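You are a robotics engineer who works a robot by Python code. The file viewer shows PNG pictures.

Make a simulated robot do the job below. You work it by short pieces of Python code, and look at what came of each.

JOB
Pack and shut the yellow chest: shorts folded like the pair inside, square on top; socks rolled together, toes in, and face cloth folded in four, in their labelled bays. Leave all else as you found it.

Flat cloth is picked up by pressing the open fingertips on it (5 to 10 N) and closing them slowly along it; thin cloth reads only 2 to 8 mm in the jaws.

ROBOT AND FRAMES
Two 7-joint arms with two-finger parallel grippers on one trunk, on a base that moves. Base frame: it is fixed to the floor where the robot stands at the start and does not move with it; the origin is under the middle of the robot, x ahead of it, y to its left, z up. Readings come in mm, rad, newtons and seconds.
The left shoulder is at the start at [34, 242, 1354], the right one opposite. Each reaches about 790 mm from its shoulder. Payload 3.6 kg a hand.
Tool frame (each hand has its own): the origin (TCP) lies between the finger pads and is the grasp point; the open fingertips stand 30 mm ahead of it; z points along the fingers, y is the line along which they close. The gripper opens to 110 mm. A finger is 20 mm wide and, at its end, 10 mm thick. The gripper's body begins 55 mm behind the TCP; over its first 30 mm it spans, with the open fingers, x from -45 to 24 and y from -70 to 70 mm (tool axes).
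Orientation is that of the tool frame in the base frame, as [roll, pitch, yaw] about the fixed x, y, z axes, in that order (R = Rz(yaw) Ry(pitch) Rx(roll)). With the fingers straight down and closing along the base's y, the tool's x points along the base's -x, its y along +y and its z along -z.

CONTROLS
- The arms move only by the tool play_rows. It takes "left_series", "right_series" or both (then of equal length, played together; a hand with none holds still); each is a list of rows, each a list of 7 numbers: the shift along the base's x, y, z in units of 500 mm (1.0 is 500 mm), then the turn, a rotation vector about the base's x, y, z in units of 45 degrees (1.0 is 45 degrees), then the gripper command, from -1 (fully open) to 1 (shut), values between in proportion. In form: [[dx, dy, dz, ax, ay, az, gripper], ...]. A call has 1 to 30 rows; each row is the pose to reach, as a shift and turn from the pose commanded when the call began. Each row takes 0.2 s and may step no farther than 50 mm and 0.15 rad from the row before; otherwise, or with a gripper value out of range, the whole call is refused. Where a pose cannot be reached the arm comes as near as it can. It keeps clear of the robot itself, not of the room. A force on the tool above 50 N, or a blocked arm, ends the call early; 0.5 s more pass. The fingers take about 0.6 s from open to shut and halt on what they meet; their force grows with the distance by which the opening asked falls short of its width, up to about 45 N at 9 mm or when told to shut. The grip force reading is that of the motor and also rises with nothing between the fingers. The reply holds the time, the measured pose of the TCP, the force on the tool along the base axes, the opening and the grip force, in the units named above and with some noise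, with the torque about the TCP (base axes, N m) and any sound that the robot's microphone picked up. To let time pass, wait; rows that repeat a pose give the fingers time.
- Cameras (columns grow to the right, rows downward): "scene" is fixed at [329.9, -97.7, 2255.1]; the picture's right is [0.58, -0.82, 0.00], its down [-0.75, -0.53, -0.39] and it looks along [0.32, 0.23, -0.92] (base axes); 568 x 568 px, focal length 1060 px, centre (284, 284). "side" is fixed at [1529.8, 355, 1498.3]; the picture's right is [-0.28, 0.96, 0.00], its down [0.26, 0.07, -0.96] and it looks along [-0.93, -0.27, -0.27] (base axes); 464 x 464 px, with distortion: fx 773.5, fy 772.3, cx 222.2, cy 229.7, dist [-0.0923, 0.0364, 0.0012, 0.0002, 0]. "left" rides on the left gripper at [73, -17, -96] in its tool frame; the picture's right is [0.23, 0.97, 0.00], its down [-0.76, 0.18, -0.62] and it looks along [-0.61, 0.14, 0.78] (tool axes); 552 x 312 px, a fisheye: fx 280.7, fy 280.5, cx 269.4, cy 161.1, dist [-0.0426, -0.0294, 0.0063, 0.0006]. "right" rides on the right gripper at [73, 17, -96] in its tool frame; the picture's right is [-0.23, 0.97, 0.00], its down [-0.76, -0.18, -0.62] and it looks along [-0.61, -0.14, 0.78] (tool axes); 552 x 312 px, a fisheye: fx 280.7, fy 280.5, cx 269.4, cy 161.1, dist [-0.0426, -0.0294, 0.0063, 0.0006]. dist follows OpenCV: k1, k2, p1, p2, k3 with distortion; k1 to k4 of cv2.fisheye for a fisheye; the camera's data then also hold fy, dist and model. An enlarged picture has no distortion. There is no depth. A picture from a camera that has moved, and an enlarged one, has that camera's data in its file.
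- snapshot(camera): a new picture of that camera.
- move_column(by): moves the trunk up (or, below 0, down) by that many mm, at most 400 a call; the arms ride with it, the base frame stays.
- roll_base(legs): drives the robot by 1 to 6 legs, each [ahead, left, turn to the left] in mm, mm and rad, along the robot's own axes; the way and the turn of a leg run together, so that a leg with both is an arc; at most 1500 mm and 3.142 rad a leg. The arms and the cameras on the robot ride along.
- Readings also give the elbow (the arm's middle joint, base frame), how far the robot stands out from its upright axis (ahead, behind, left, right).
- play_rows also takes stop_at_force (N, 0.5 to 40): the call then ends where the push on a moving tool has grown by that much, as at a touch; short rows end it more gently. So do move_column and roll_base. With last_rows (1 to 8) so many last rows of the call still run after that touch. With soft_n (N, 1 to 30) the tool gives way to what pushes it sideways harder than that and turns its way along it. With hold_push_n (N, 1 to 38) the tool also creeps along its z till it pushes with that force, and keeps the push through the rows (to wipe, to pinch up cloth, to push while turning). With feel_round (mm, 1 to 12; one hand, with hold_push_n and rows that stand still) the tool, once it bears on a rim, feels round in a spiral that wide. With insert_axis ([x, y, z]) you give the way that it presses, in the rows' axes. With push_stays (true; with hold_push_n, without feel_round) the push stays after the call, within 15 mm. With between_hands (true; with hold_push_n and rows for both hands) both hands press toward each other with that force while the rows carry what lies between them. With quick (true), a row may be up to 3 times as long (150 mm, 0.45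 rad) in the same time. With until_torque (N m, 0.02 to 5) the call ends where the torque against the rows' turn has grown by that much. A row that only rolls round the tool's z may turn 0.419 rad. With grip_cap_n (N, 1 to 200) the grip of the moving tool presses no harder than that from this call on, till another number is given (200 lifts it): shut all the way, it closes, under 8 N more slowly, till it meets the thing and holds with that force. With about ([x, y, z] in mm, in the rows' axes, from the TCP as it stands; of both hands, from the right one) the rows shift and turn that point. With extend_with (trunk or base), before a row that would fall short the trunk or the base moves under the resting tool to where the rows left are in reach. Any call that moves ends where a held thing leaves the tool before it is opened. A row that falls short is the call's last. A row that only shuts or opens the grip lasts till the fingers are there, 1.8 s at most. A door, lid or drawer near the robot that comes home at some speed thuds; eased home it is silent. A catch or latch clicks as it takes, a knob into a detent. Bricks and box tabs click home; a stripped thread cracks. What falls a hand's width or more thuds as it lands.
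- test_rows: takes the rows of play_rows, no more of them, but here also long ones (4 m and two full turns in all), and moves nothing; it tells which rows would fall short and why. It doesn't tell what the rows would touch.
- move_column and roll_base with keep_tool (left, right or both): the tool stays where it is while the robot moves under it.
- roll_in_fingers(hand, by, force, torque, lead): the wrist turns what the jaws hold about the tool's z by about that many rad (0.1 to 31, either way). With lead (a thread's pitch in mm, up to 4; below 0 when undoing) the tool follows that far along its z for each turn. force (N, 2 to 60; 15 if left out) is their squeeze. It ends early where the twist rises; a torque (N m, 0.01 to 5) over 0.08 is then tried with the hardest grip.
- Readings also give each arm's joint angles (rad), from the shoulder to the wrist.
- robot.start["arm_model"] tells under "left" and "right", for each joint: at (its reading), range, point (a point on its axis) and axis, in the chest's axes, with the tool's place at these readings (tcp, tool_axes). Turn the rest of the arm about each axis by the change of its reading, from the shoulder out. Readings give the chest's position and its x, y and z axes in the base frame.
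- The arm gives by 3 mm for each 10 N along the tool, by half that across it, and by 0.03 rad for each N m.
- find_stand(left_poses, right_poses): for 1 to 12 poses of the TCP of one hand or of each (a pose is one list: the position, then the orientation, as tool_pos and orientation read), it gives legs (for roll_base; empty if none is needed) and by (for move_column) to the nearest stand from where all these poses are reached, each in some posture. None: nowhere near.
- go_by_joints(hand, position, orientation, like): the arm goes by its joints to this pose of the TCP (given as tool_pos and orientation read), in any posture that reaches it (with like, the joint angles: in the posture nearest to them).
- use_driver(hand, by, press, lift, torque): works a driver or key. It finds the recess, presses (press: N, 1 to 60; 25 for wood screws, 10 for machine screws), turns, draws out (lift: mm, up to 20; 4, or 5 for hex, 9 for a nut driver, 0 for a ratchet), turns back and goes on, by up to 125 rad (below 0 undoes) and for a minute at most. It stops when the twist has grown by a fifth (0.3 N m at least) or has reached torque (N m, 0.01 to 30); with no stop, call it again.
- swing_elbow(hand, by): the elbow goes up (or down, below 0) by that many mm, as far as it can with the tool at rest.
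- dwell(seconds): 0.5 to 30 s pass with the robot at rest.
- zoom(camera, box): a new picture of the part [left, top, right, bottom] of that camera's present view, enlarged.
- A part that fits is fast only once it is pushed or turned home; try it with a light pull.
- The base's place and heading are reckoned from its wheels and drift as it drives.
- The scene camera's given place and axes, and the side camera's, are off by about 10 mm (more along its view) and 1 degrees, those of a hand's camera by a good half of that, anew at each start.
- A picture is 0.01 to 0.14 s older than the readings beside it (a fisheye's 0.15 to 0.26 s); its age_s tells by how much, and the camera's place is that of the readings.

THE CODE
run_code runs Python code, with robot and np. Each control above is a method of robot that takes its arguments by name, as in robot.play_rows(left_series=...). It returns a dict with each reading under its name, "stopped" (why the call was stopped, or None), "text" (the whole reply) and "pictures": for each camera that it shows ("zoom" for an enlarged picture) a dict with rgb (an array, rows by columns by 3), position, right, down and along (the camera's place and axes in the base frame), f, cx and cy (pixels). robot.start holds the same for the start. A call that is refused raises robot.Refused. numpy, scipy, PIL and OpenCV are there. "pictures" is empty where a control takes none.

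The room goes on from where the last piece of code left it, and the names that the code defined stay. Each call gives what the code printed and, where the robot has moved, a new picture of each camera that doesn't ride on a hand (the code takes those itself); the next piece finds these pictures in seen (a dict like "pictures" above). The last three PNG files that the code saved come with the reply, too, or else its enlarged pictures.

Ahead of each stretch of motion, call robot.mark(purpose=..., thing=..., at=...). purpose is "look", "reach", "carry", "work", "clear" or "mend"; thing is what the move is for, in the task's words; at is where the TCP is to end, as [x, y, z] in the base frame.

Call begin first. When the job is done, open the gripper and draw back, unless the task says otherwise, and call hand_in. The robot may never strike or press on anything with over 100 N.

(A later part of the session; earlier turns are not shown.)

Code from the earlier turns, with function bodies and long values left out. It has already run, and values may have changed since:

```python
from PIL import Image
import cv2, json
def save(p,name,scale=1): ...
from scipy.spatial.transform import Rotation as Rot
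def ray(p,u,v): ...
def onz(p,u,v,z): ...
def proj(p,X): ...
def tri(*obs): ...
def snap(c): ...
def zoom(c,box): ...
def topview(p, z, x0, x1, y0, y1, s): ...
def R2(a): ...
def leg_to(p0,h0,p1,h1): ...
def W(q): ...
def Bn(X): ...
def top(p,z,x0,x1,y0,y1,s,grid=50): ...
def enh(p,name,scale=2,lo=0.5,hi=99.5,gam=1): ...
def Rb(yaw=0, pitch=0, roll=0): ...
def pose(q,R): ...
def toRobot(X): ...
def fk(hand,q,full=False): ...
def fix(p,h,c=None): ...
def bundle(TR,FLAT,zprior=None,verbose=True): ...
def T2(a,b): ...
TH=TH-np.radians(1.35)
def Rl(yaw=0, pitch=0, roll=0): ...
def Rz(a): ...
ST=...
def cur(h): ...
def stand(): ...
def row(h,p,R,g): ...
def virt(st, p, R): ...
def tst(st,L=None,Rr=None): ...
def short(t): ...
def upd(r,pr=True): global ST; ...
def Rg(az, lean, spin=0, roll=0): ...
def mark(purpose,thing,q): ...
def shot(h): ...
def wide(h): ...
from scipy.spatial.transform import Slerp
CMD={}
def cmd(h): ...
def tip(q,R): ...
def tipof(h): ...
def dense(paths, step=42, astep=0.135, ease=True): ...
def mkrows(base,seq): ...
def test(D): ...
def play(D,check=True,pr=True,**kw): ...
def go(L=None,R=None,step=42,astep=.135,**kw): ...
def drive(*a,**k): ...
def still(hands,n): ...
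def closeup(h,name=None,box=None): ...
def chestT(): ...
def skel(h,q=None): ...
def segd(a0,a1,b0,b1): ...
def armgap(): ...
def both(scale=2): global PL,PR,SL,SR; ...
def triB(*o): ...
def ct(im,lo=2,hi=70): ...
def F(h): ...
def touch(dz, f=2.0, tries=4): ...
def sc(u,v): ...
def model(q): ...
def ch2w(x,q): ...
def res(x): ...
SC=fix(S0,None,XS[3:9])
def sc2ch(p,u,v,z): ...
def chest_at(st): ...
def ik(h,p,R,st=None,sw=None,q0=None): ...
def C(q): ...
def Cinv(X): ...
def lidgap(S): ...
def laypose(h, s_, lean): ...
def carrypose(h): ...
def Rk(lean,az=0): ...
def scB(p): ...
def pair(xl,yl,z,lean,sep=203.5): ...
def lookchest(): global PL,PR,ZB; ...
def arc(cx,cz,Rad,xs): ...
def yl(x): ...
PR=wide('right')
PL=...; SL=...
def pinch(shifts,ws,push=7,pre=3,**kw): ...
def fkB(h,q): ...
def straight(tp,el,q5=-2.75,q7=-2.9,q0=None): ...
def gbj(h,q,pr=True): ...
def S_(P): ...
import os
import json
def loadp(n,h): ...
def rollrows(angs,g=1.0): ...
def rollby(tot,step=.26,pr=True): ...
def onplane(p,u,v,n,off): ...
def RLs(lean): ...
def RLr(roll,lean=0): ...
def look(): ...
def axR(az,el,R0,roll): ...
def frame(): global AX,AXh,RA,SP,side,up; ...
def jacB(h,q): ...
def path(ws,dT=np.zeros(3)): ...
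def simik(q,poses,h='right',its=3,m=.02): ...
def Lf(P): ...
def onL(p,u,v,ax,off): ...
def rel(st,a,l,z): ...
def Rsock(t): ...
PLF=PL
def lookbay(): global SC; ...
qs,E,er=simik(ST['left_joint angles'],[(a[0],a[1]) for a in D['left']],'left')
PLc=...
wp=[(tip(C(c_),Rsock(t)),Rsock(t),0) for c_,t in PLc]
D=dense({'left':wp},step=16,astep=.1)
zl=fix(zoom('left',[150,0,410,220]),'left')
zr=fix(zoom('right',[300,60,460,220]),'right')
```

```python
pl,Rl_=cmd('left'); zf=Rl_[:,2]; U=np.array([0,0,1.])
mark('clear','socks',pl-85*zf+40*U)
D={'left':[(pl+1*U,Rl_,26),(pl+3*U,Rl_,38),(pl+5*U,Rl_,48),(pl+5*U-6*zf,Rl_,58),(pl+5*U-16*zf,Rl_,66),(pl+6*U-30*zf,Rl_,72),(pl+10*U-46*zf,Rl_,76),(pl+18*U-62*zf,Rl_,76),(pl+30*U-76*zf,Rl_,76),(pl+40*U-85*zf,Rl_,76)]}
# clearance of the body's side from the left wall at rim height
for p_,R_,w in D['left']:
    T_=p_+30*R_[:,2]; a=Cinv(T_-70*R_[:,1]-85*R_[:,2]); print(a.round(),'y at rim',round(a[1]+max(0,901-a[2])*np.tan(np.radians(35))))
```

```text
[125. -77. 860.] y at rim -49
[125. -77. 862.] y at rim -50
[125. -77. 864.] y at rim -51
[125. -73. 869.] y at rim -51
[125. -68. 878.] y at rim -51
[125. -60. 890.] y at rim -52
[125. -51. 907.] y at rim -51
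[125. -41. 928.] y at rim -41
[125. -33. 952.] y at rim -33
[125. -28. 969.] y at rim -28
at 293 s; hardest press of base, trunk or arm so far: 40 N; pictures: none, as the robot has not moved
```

```python
r=play(D,grip_cap_n=200); both(); lookbay()
zl=fix(zoom('left',[170,0,370,180]),'left'); enh(zl,'left.png',1.5,gam=.8)
zr=fix(zoom('right',[300,60,460,220]),'right'); enh(zr,'right.png',1.5,gam=.8)
```

```text
t=296.5 stand [-212.4, 637.5, -21.3, 1055.8]
  left [177.6, 386.2, 964.3] z [-0.029, -0.573, -0.819] x [1.0, -0.05, -0.0] F [-1.4, 0.9, -0.8] T [-0.13, -0.18, 0.14] w 75.9 gf 0.0 q [1.91, 0.26, -1.39, 1.95, -2.13, 1.4, 1.65] elb [292.0, 759.0, 1070.0]
  right [49.1, 183.1, 1024.9] z [0.165, -0.065, -0.984] x [-0.77, -0.63, -0.09] F [0.7, -0.8, -0.7] T [0.09, 0.07, 0.01] w 12.2 gf 0.0 q [2.24, 1.33, -1.36, 2.24, -2.15, 2.35, 2.17] elb [-208.0, 59.0, 1094.0]
  >> left joints allow a turn about the tool's z of: [4.712, -1.92] | hardest press of base, trunk or arm so far: 40 N | stops so far: 1
at 297 s; hardest press of base, trunk or arm so far: 40 N; pictures: scene, side, a.png, left.png, right.png
```

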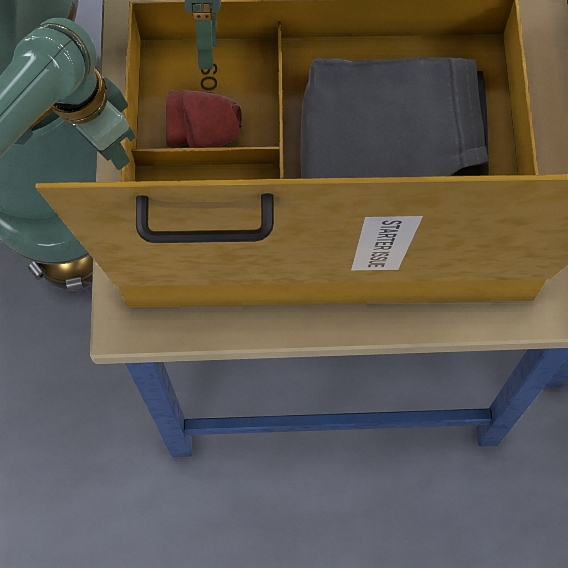

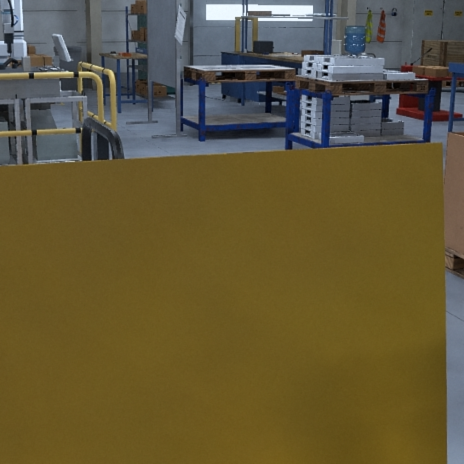

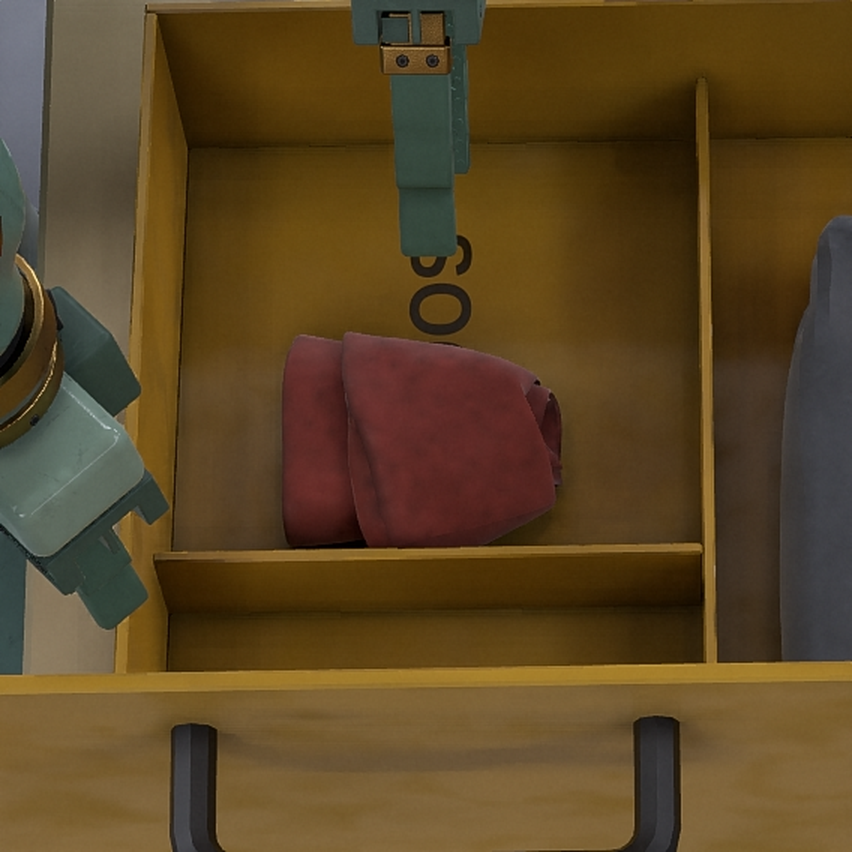

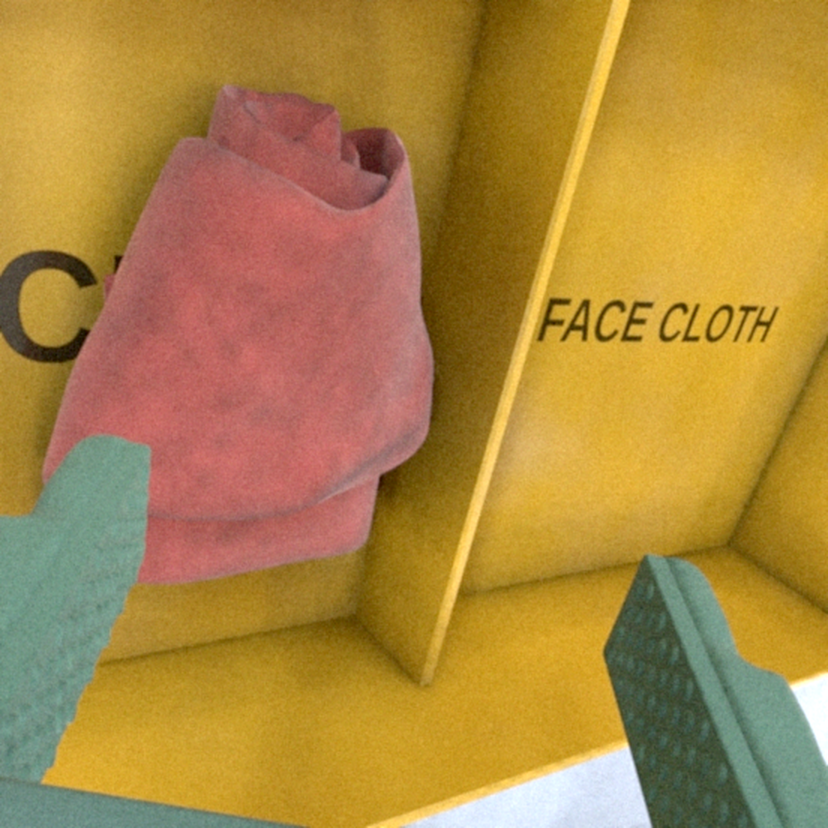

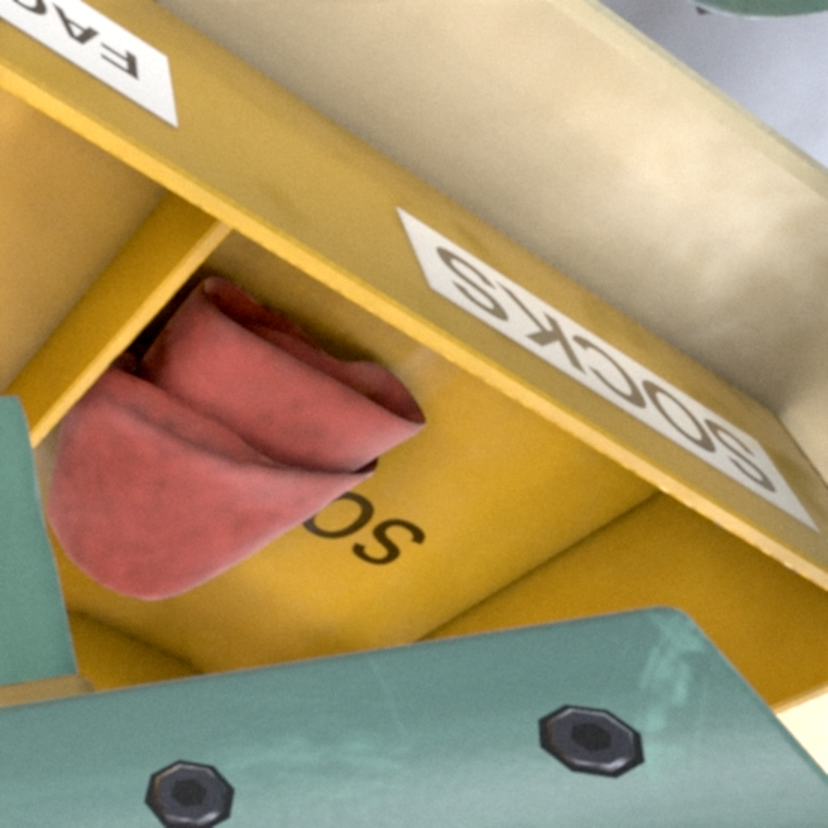

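```python
a=top(PLF,802,-20,380,1180,1600,0.6); b=top(fix(loadp('301_zoom','left'),'left'),802,-20,380,1180,1600,0.6)
c=top(fix(loadp('346_zoom','left'),'left'),802,-20,380,1180,1600,0.6); d=top(fix(loadp('332_zoom','left'),'left'),802,-20,380,1180,1600,0.6)
Image.fromarray(np.vstack([np.hstack([a,b]),np.hstack([c,d])])).save('a.png')
print([l for l in r['text'].split('\n') if l.startswith('stands')])
```

```text
['stands out: [530.0, 300.0, 360.0, 610.0]']
at 297 s; hardest press of base, trunk or arm so far: 40 N; pictures: a.png
```

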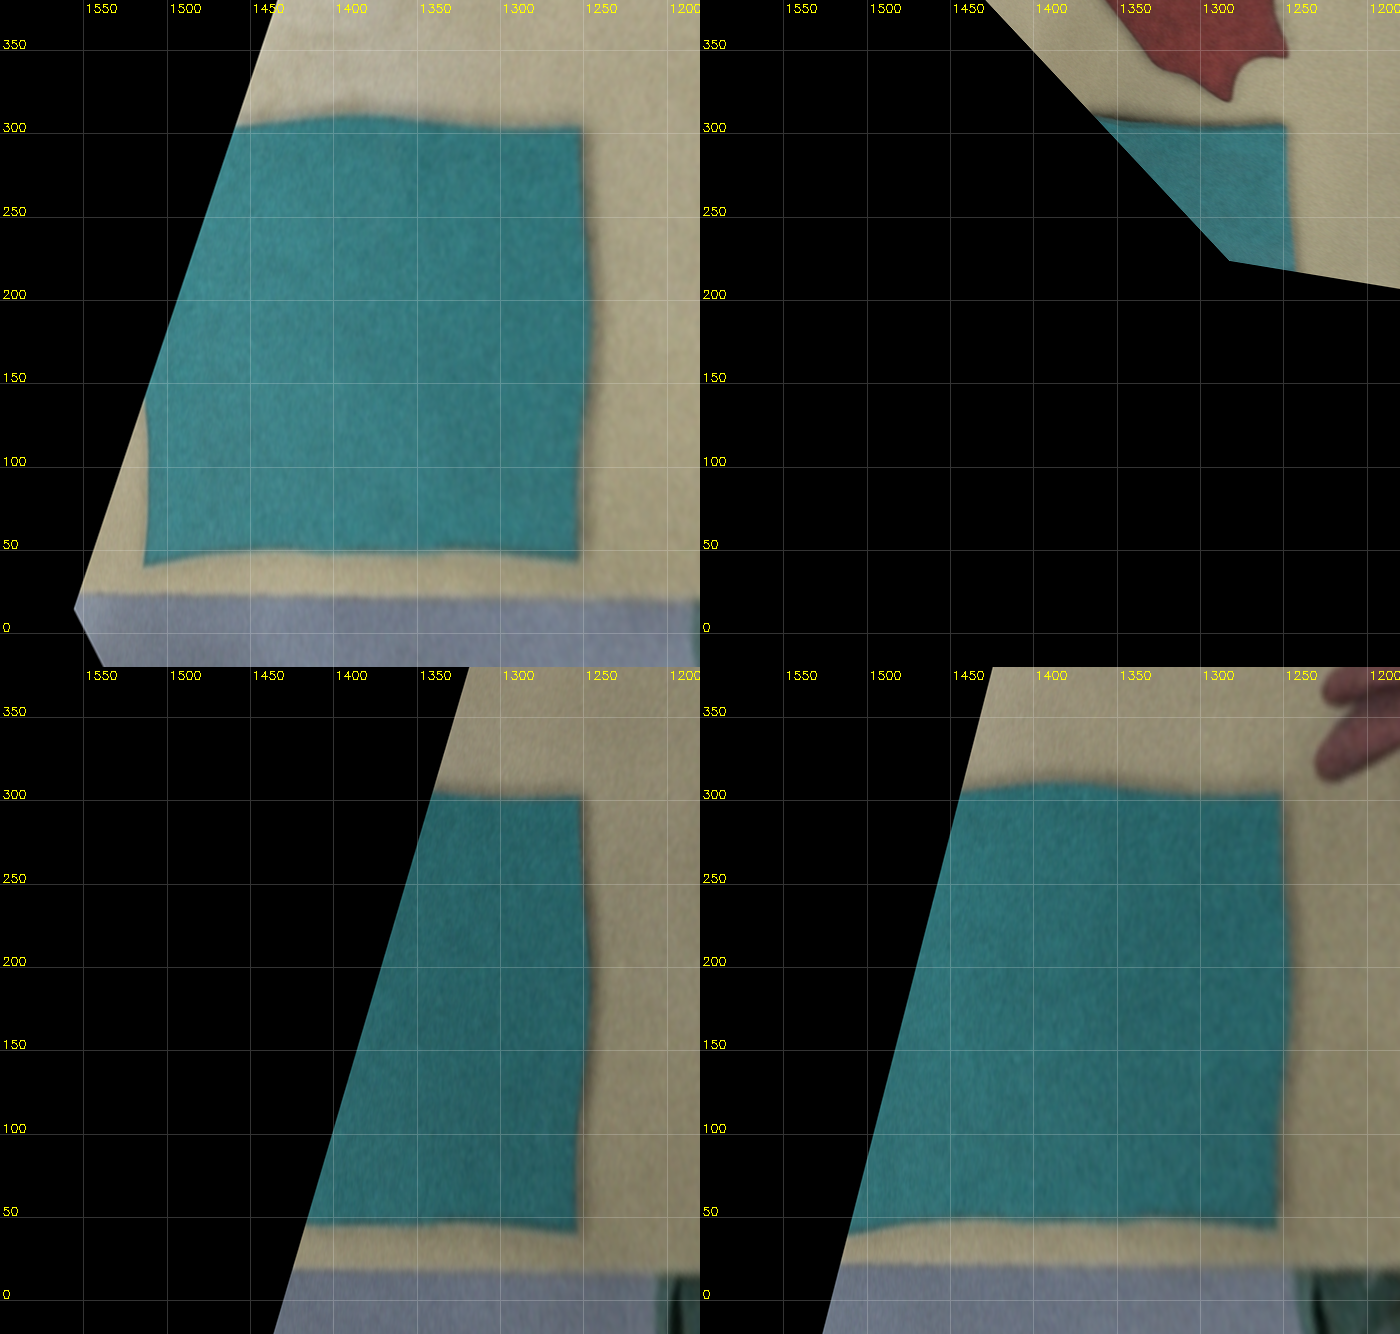

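```python
S2=(-222,1384,0,1055.8); FC=np.array([173.,1384.])
RLp,RRp=Rl(-90),Rl(90)
pL,RL_=virt(S2,tip([173,1384+95,985],RLp),RLp); pR,RR_=virt(S2,tip([173,1384-95,985],RRp),RRp)
pl,Rl_=cmd('left'); pr_,Rr_=cmd('right')
mid=Slerp([0,1],Rot.from_matrix([Rl_,RL_]))(.3).as_matrix()
D=dense({'left':[(pl+[4,45,50],mid,60),(pL,RL_,40)],'right':[(pr_+[10,30,0],Rr_,20),(pR,RR_,40)]},step=40); print(len(D['left']),test(D))
def simD(D,st=None):
    out={}
    for h in D:
        out[h]=simik(ST[h+'_joint angles'],[(a[0],a[1]) for a in D[h]],h)
        print(h,'end q',out[h][0][-1].round(2),'elbow',out[h][1][-1].round(),'min elbow z',out[h][1][:,2].min().round(),'err',out[h][2].max().round(1))
    n=len(next(iter(D.values()))); g=[]; lg=[]
    for i in range(n):
        a,b=[skel(h,out[h][0][i] if h in out else None) for h in ('left','right')]
        g.append(min(segd(a[i],a[i+1],b[j],b[j+1]) for i in range(3) for j in range(3))); lg.append(min(lidgap(a),lidgap(b)))
    print('armgap',round(min(g)),'lidgap',min(lg)); return out
o=simD(D)
# continue the simulation through the pinch, lift and lay-down, seen from S2
def simAt(st,h,q,poses):
    P=[virt(st,p,R) for p,R in poses]; qs,E,er=simik(q,P,h)
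    x0,y0,h0,z0=stand(); E=(E-[x0,y0,0])@Rz(np.radians(st[2]-h0)).T+[st[0],st[1],0]
    return qs,E,er
def lin(ws,n=6):
    out=[]
    for (p0,R0),(p1,R1) in zip(ws[:-1],ws[1:]):
        sl=Slerp([0,1],Rot.from_matrix([R0,R1]))
        for t in np.linspace(0,1,n+1)[1:]: out.append((p0+(p1-p0)*t,sl(t).as_matrix()))
    return out
for h,yaw,s in (('left',-90,1),('right',90,-1)):
    ws=[(tip([x,1384+s*88,z_],Rl(yaw,pt)),Rl(yaw,pt)) for x,z_,pt in ((173,985,0),(173,802,0),(200,960,0),(470,945,15),(330,812,55))]
    qs,E,er=simAt(S2,h,o[h][0][-1],lin(ws)); print(h); print(np.c_[qs,E,er][5::6].round(2))
```

```text
12 every row is in reach
left end q [ 2.19  0.54 -1.37  2.1  -1.89  2.16  2.45] elbow [ 283.  850. 1146.] min elbow z 1079.0 err 0.0
right end q [ 2.12  0.53 -1.3   2.11 -1.97  2.24  2.42] elbow [  17.  146. 1131.] min elbow z 1094.0 err 0.0
armgap 190 lidgap 54
left
[[   1.81    0.54   -1.62    2.23   -2.24    1.86    2.67  178.27 1761.15 1034.76    0.  ]
 [   2.14    0.52   -1.44    2.04   -1.94    2.1     2.41  168.78 1756.02 1133.47    0.  ]
 [   2.1     0.21   -1.63    1.04   -2.13    1.81    1.83  199.25 1663.7  1120.92    0.  ]
 [   2.12    0.41   -2.05    2.14   -2.84    1.61    2.98  186.21 1726.39 1113.33   65.59]]
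right
[[   1.74    0.54   -1.55    2.23   -2.32    1.95    2.63  178.84 1006.63 1017.01    0.  ]
 [   2.08    0.52   -1.37    2.05   -2.02    2.19    2.39  176.07 1014.16 1118.46    0.  ]
 [   2.06    0.22   -1.56    1.06   -2.21    1.86    1.81  202.69 1102.2  1112.65    0.  ]
 [   2.12    0.41   -2.05    2.14   -2.84    1.62    2.98  188.24 1041.65 1113.55   66.12]]
at 297 s; hardest press of base, trunk or arm so far: 40 N; pictures: scene, side
```

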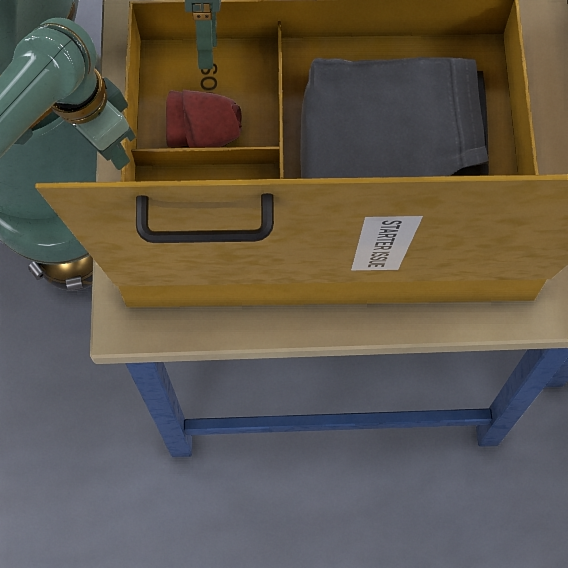

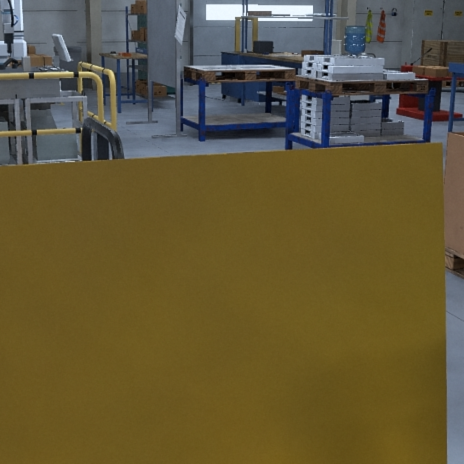

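```python
for end in ((330,810,35),(340,810,40),(320,810,30)):
  for h,yaw,s in (('left',-90,1),):
    ws=[(tip([x,1384+s*88,z_],Rl(yaw,pt)),Rl(yaw,pt)) for x,z_,pt in ((173,985,0),(173,802,0),(200,950,0),(460,945,10),end,(end[0]-25,870,end[2]-10))]
    qs,E,er=simAt(S2,h,o[h][0][-1],lin(ws)); print(end); print(np.c_[qs,E,er][17::6].round(2))
```

```text
(330, 810, 35)
[[   2.11    0.18   -1.65    0.97   -2.07    1.89    1.75  199.48 1653.67 1124.59    0.  ]
 [   1.9     0.51   -1.82    2.1    -2.79    1.69    2.78  182.31 1753.33 1054.88    0.  ]
 [   2.03    0.53   -1.68    2.09   -2.45    1.78    2.61  176.8  1758.32 1093.4     0.  ]]
(340, 810, 40)
[[   2.11    0.18   -1.65    0.97   -2.07    1.89    1.75  199.48 1653.67 1124.59    0.  ]
 [   1.99    0.47   -1.96    2.11   -2.84    1.61    2.93  185.14 1744.13 1076.25    0.  ]
 [   2.12    0.51   -1.81    2.12   -2.47    1.66    2.74  174.26 1754.46 1115.85    0.  ]]
(320, 810, 30)
[[   2.11    0.18   -1.65    0.97   -2.07    1.89    1.75  199.48 1653.67 1124.59    0.  ]
 [   1.9     0.51   -1.78    2.09   -2.68    1.69    2.72  181.64 1754.8  1055.42    0.  ]
 [   2.02    0.53   -1.65    2.06   -2.36    1.8     2.56  177.12 1757.88 1092.67    0.  ]]
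at 297 s; hardest press of base, trunk or arm so far: 40 N; pictures: none, as the robot has not moved
```

```python
p=fix(loadp('355_zoom','right'),'right'); a=top(p,0,-1200,2400,1200,5200,6,grid=400)
b=np.array(Image.fromarray(p['rgb']).resize((600,600)))
Image.fromarray(np.hstack([a,b])).save('a.png')
```

```text
at 297 s; hardest press of base, trunk or arm so far: 40 N; pictures: a.png
```

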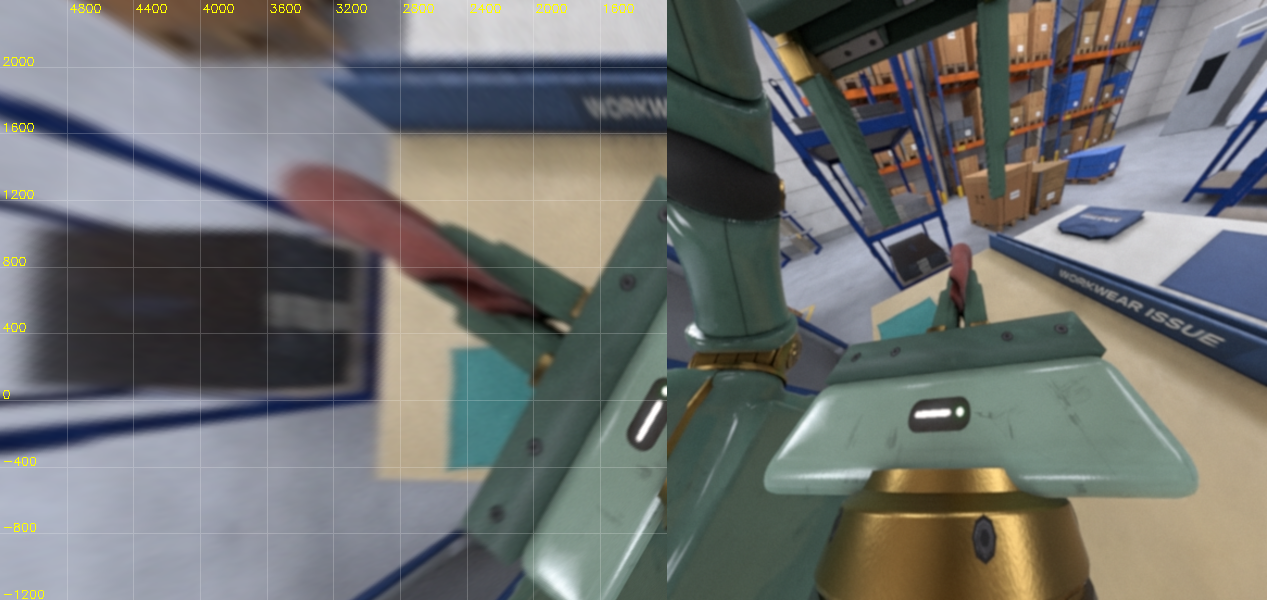

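```python
fs=sorted([f for f in os.listdir('pics') if f.endswith('_right.json')],key=lambda f:int(f.split('_')[0]))[-14:]
for f in fs:
    d=json.load(open('pics/'+f)); print(f,Bn(d['position']).round())
A1=fix(loadp('357_right','right'),'right')
cands=[f[:-5] for f in fs]
A2=fix(loadp(cands[-4],'right'),'right')
A3=fix(loadp([c for c in cands if abs(Bn(json.load(open('pics/'+c+'.json'))['position'])[2]-1093)<15][0],'right'),'right')
def pano(p,name=None):
    # view along +y', upright
    f=500; u,v=np.meshgrid(np.arange(700)-350,np.arange(500)-200)
    X=Bn(p['position'])+np.stack([u,np.full_like(u,f),-v],-1)*2.
    uv=proj(p,W(X)).astype('float32'); return cv2.remap(np.asarray(p['rgb']).astype('uint8'),uv[...,0],uv[...,1],cv2.INTER_CUBIC)
Image.fromarray(np.vstack([np.hstack([pano(A1),pano(A3)]),np.hstack([pano(A2),pano(fix(loadp('355_zoom','right'),'right'))])])).save('a.png')
print([Bn(p['position']).round() for p in (A1,A3,A2)])
```

```text
357_right.json [ 284.  967. 1230.]
369_right.json [ 325.  937. 1191.]
392_right.json [ 314.  943. 1184.]
400_right.json [ 222.  979. 1092.]
412_right.json [ 290.  963. 1049.]
422_right.json [ 290.  963. 1049.]
430_right.json [ 291.  962. 1048.]
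438_right.json [ 272.  933. 1042.]
447_right.json [ 252.  902. 1036.]
456_right.json [ 251.  902. 1036.]
465_right.json [ 222.  857. 1026.]
479_right.json [ -33.  156. 1111.]
489_right.json [ -33.  156. 1111.]
499_right.json [ -33.  156. 1111.]
[array([ 285.,  965., 1231.]), array([ 220.,  978., 1093.]), array([ 221.,  856., 1024.])]
at 297 s; hardest press of base, trunk or arm so far: 40 N; pictures: a.png
```

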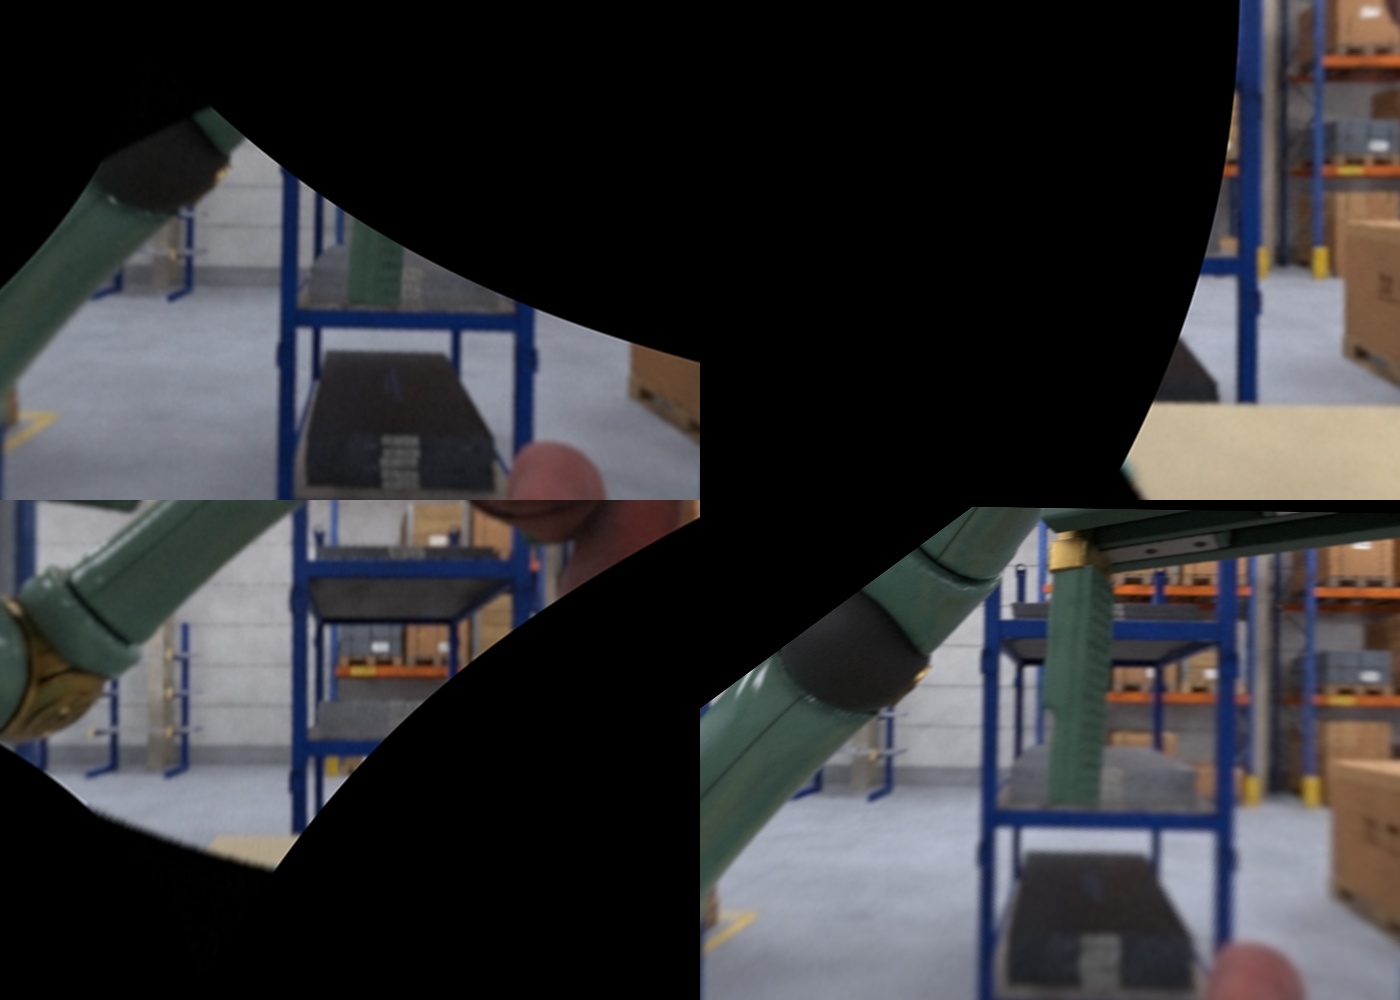

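```python
def drives(pts,**kw):
    a=ST['robot x, y, heading']; p0,h0=np.array(a[:2]),a[2]; legs=[]
    for x,y,hd in pts:
        p1=W([x,y,0.])[:2]; h1=TH+np.radians(hd); legs.append([float(v) for v in leg_to(p0,h0,p1,h1)]); p0,h0=p1,h1
    print(np.round(legs,3)); CMD.clear(); return upd(robot.roll_base(legs=legs,**kw))
mark('reach','face cloth',tip([173,1479,985],RLp))
r=play(D,check=False,pr=False,grip_cap_n=200)
r=drives([(-238,900,0),(-224,1384,0)])
both()
def tops(x0,x1,y0,y1,s=.6,z=803,name='a.png',P=None):
    P=P or (PL,PR); Image.fromarray(np.hstack([top(p,z,x0,x1,y0,y1,s) for p in P])).save(name)
tops(-10,380,1180,1590)
```

```text
[[-74.211 254.673   0.372]
 [ 14.    484.      0.   ]]
t=305.2 stand [-225.0, 1386.0, -0.9, 1055.8]
  left [175.9, 1470.5, 1014.7] z [0.002, -0.0, -1.0] x [0.02, 1.0, -0.0] F [0.2, 0.4, -0.3] T [-0.03, 0.04, 0.0] w 41.0 gf 0.0 q [2.18, 0.54, -1.37, 2.1, -1.89, 2.16, 2.45] elb [172.0, 1753.0, 1146.0]
  right [172.1, 1280.6, 1014.8] z [0.0, 0.002, -1.0] x [-0.02, -1.0, -0.0] F [0.9, -0.0, -0.4] T [-0.01, 0.11, 0.01] w 39.2 gf 0.1 q [2.11, 0.53, -1.28, 2.11, -1.99, 2.26, 2.41] elb [164.0, 1001.0, 1127.0]
  >> hardest press of base, trunk or arm so far: 40 N | stops so far: 1
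at 305 s; hardest press of base, trunk or arm so far: 40 N; pictures: scene, side, left.png, right.png, a.png
```

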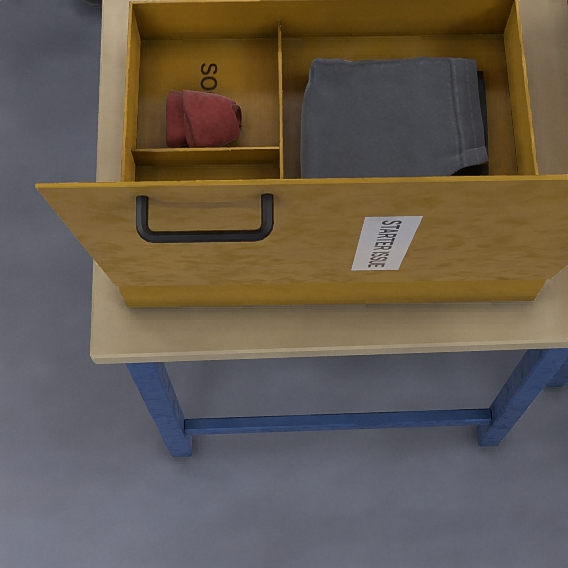

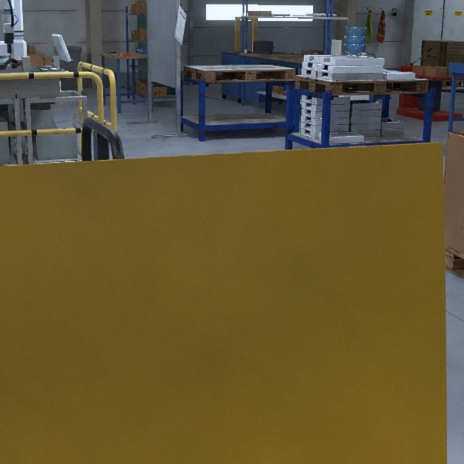

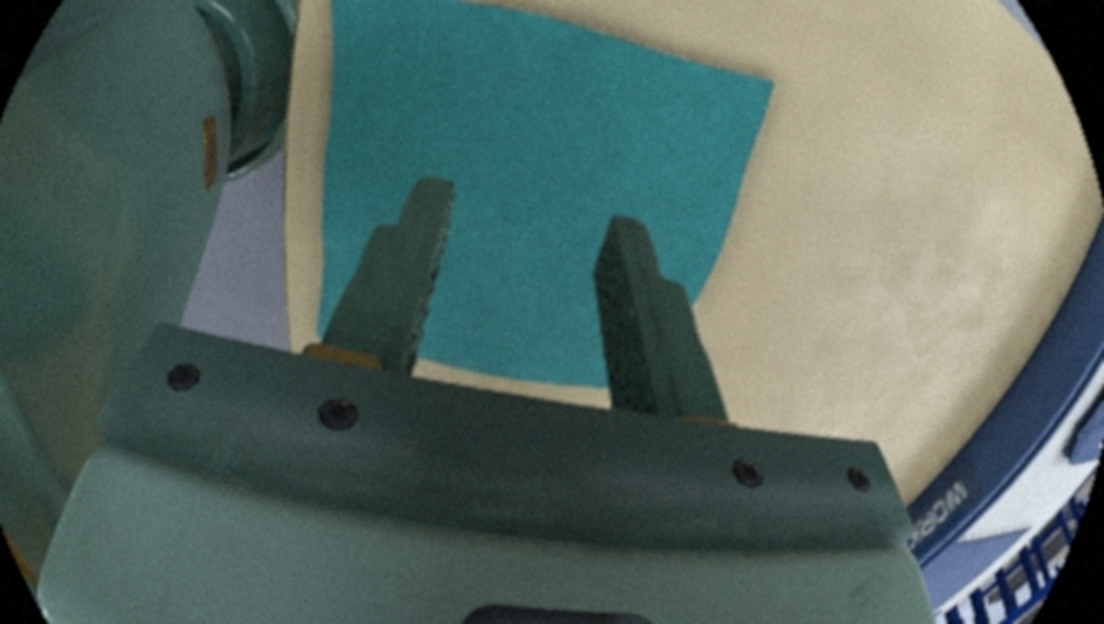

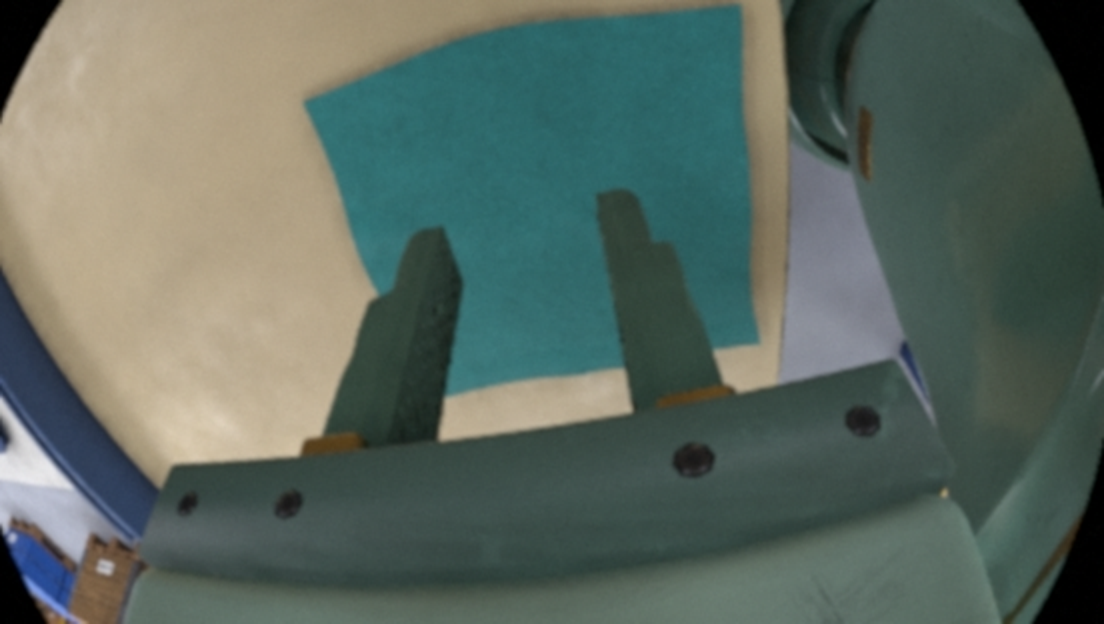

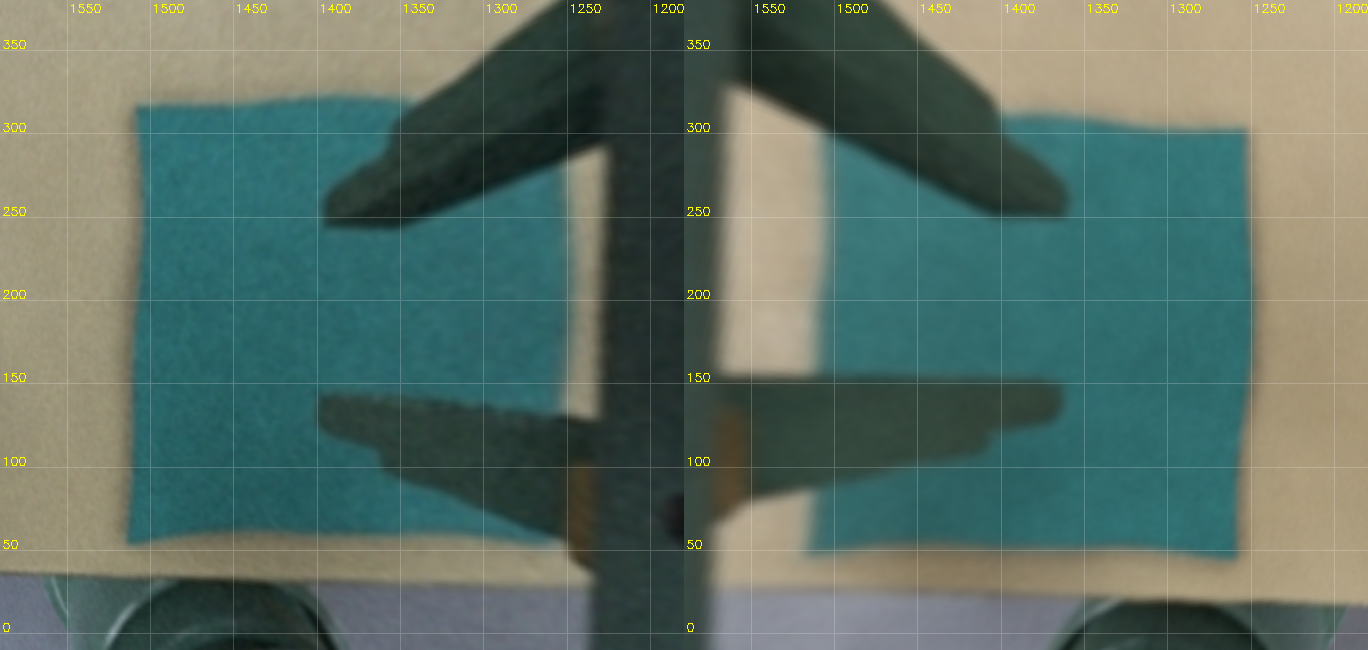

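```python
RLp,RRp=Rl(-91),Rl(89)
TLp=np.array([185,1468,826.]); TRp=np.array([174.5,1297,821.])
mark('reach','face cloth',tip([180,1468,803],RLp))
D=dense({'left':[(tip(TLp,RLp),RLp,40)],'right':[(tip(TRp,RRp),RRp,40)]},step=36); o=simD(D)
r=play(D); both(); tops(-10,380,1180,1590)
```

```text
left end q [ 1.86  0.55 -1.58  2.21 -2.19  1.9   2.62] elbow [ 186. 1757. 1049.] min elbow z 1049.0 err 0.0
right end q [ 1.76  0.51 -1.5   2.21 -2.3   2.01  2.6 ] elbow [ 176. 1008. 1024.] min elbow z 1024.0 err 0.0
armgap 171 lidgap 916
t=307.0 stand [-225.0, 1386.0, -0.9, 1055.9]
  left [185.1, 1467.5, 855.7] z [0.006, 0.002, -1.0] x [0.02, 1.0, 0.0] F [0.3, 0.7, 0.3] T [-0.09, 0.04, 0.0] w 41.0 gf 0.1 q [1.86, 0.55, -1.58, 2.21, -2.2, 1.9, 2.62] elb [187.0, 1757.0, 1048.0]
  right [174.5, 1296.9, 850.9] z [-0.004, -0.002, -1.0] x [-0.02, -1.0, 0.0] F [0.7, -0.3, -0.3] T [0.03, 0.08, 0.01] w 39.2 gf 0.0 q [1.76, 0.51, -1.5, 2.21, -2.3, 2.01, 2.6] elb [177.0, 1009.0, 1024.0]
  >> left joints allow a turn about the tool's z of: [5.76, -0.873] | right joints allow a turn about the tool's z of: [0.873, -5.76] | hardest press of base, trunk or arm so far: 40 N | stops so far: 1
at 307 s; hardest press of base, trunk or arm so far: 40 N; pictures: scene, side, left.png, right.png, a.png
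```

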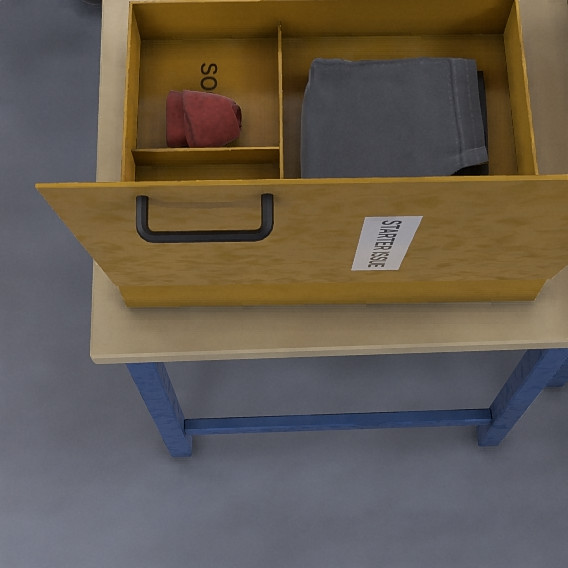

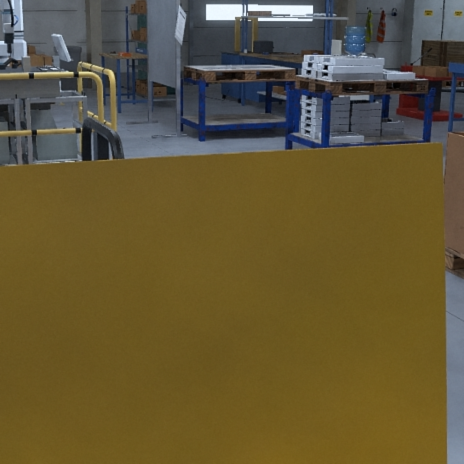

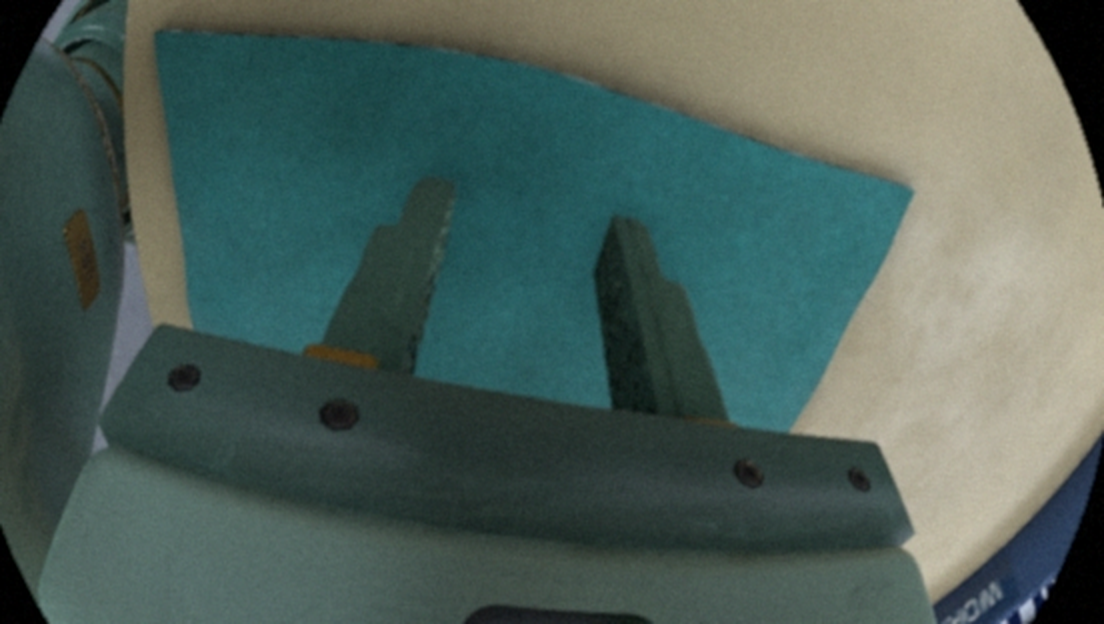

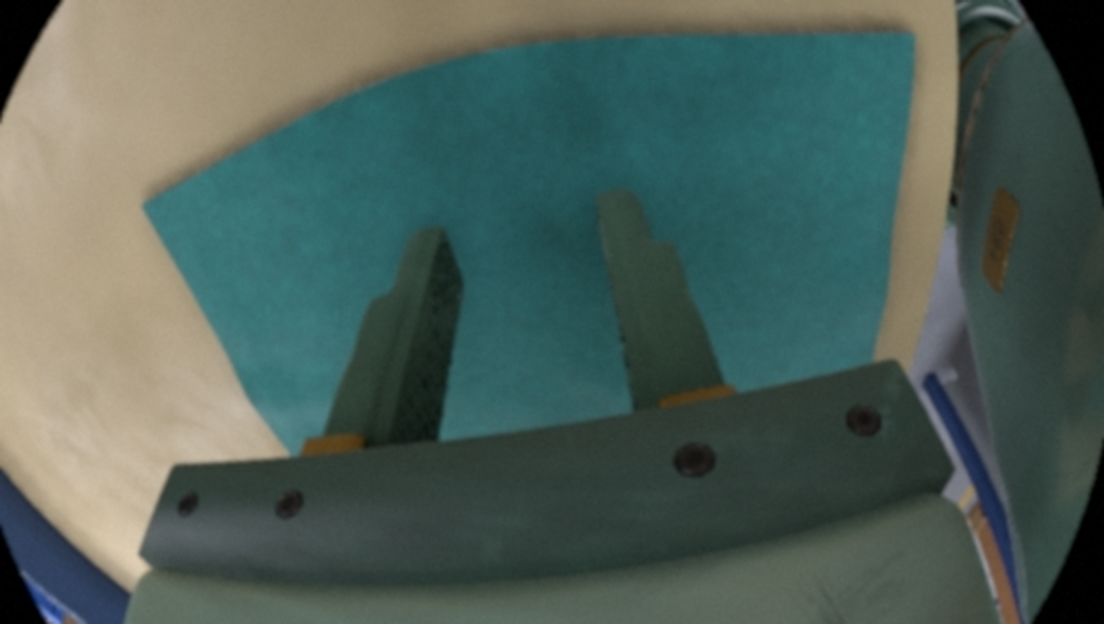

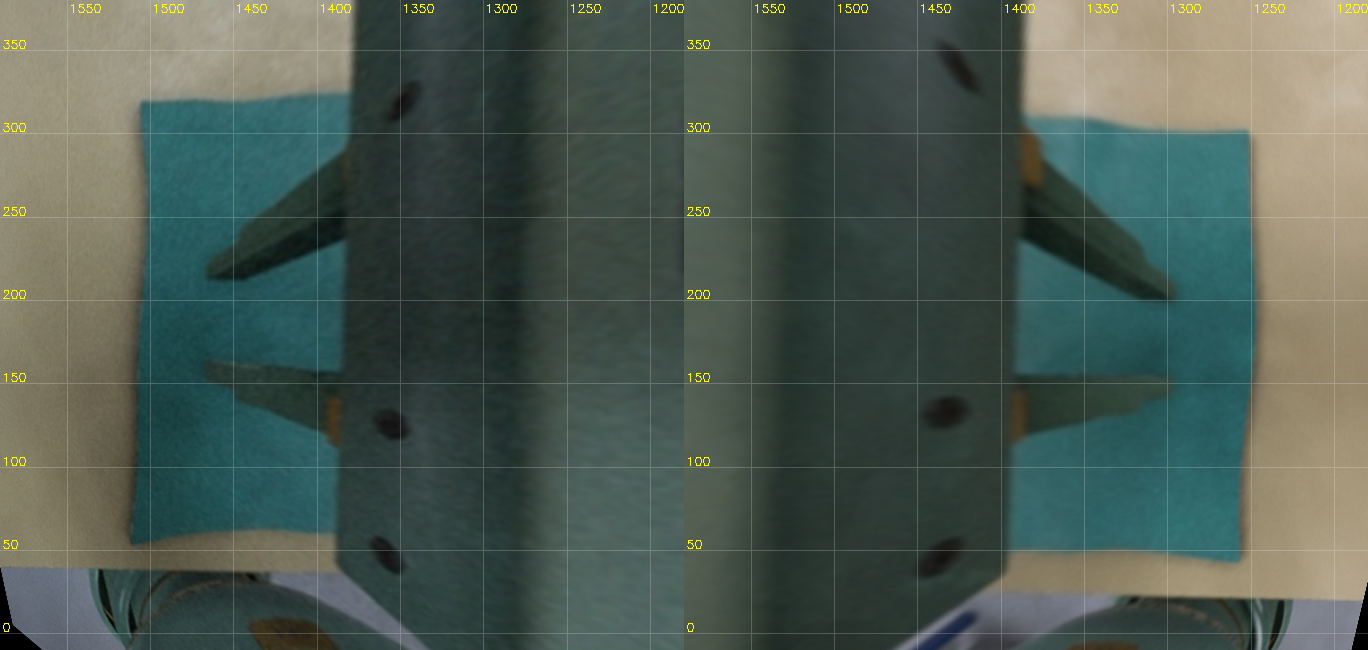

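```python
TLp=np.array([186.8,1468,808.]); TRp=np.array([173.7,1297,802.5])
D=dense({'left':[(tip(TLp,RLp),RLp,40)],'right':[(tip(TRp,RRp),RRp,40)]},step=10)
r=play(D,check=False)
mark('work','face cloth',tip(TLp,RLp))
r=pinch({'left':[0,0,0],'right':[0,0,0]},[36,30,24,18,12,0,0],push=7,pre=4)
both()
```

```text
t=308.6 stand [-225.0, 1386.0, -0.9, 1055.8]
  left [186.5, 1467.6, 838.0] z [0.004, 0.002, -1.0] x [0.02, 1.0, 0.0] F [0.0, 0.7, 0.2] T [-0.08, 0.04, 0.0] w 41.0 gf 0.0 q [1.82, 0.55, -1.61, 2.2, -2.24, 1.88, 2.62] elb [186.0, 1757.0, 1038.0]
  right [174.2, 1297.3, 832.9] z [-0.004, -0.002, -1.0] x [-0.02, -1.0, 0.0] F [0.2, -0.3, 1.4] T [0.04, 0.09, 0.0] w 39.2 gf 0.1 q [1.73, 0.51, -1.53, 2.21, -2.33, 1.98, 2.61] elb [175.0, 1009.0, 1013.0]
  >> left joints allow a turn about the tool's z of: [5.76, -0.873] | right joints allow a turn about the tool's z of: [0.698, -5.934] | hardest press of base, trunk or arm so far: 40 N | stops so far: 1
t=319.4 stand [-225.0, 1386.0, -0.9, 1056.1]
  left [186.9, 1467.4, 835.5] z [0.004, -0.0, -1.0] x [0.02, 1.0, 0.0] F [0.3, 2.0, 6.4] T [-0.07, 0.04, 0.0] w 4.9 gf 10.6 q [1.81, 0.55, -1.61, 2.2, -2.24, 1.87, 2.62] elb [185.0, 1757.0, 1035.0]
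  right [173.5, 1297.3, 831.9] z [0.002, -0.0, -1.0] x [-0.02, -1.0, 0.0] F [0.5, -0.6, 8.0] T [0.0, 0.16, 0.01] w 4.1 gf 44.7 q [1.72, 0.51, -1.53, 2.21, -2.34, 1.98, 2.62] elb [175.0, 1008.0, 1011.0]
  >> left joints allow a turn about the tool's z of: [5.76, -0.873] | right joints allow a turn about the tool's z of: [0.698, -5.934] | hardest press of base, trunk or arm so far: 40 N | stops so far: 1
at 319 s; hardest press of base, trunk or arm so far: 40 N; pictures: scene, side, w.png, left.png, right.png
```

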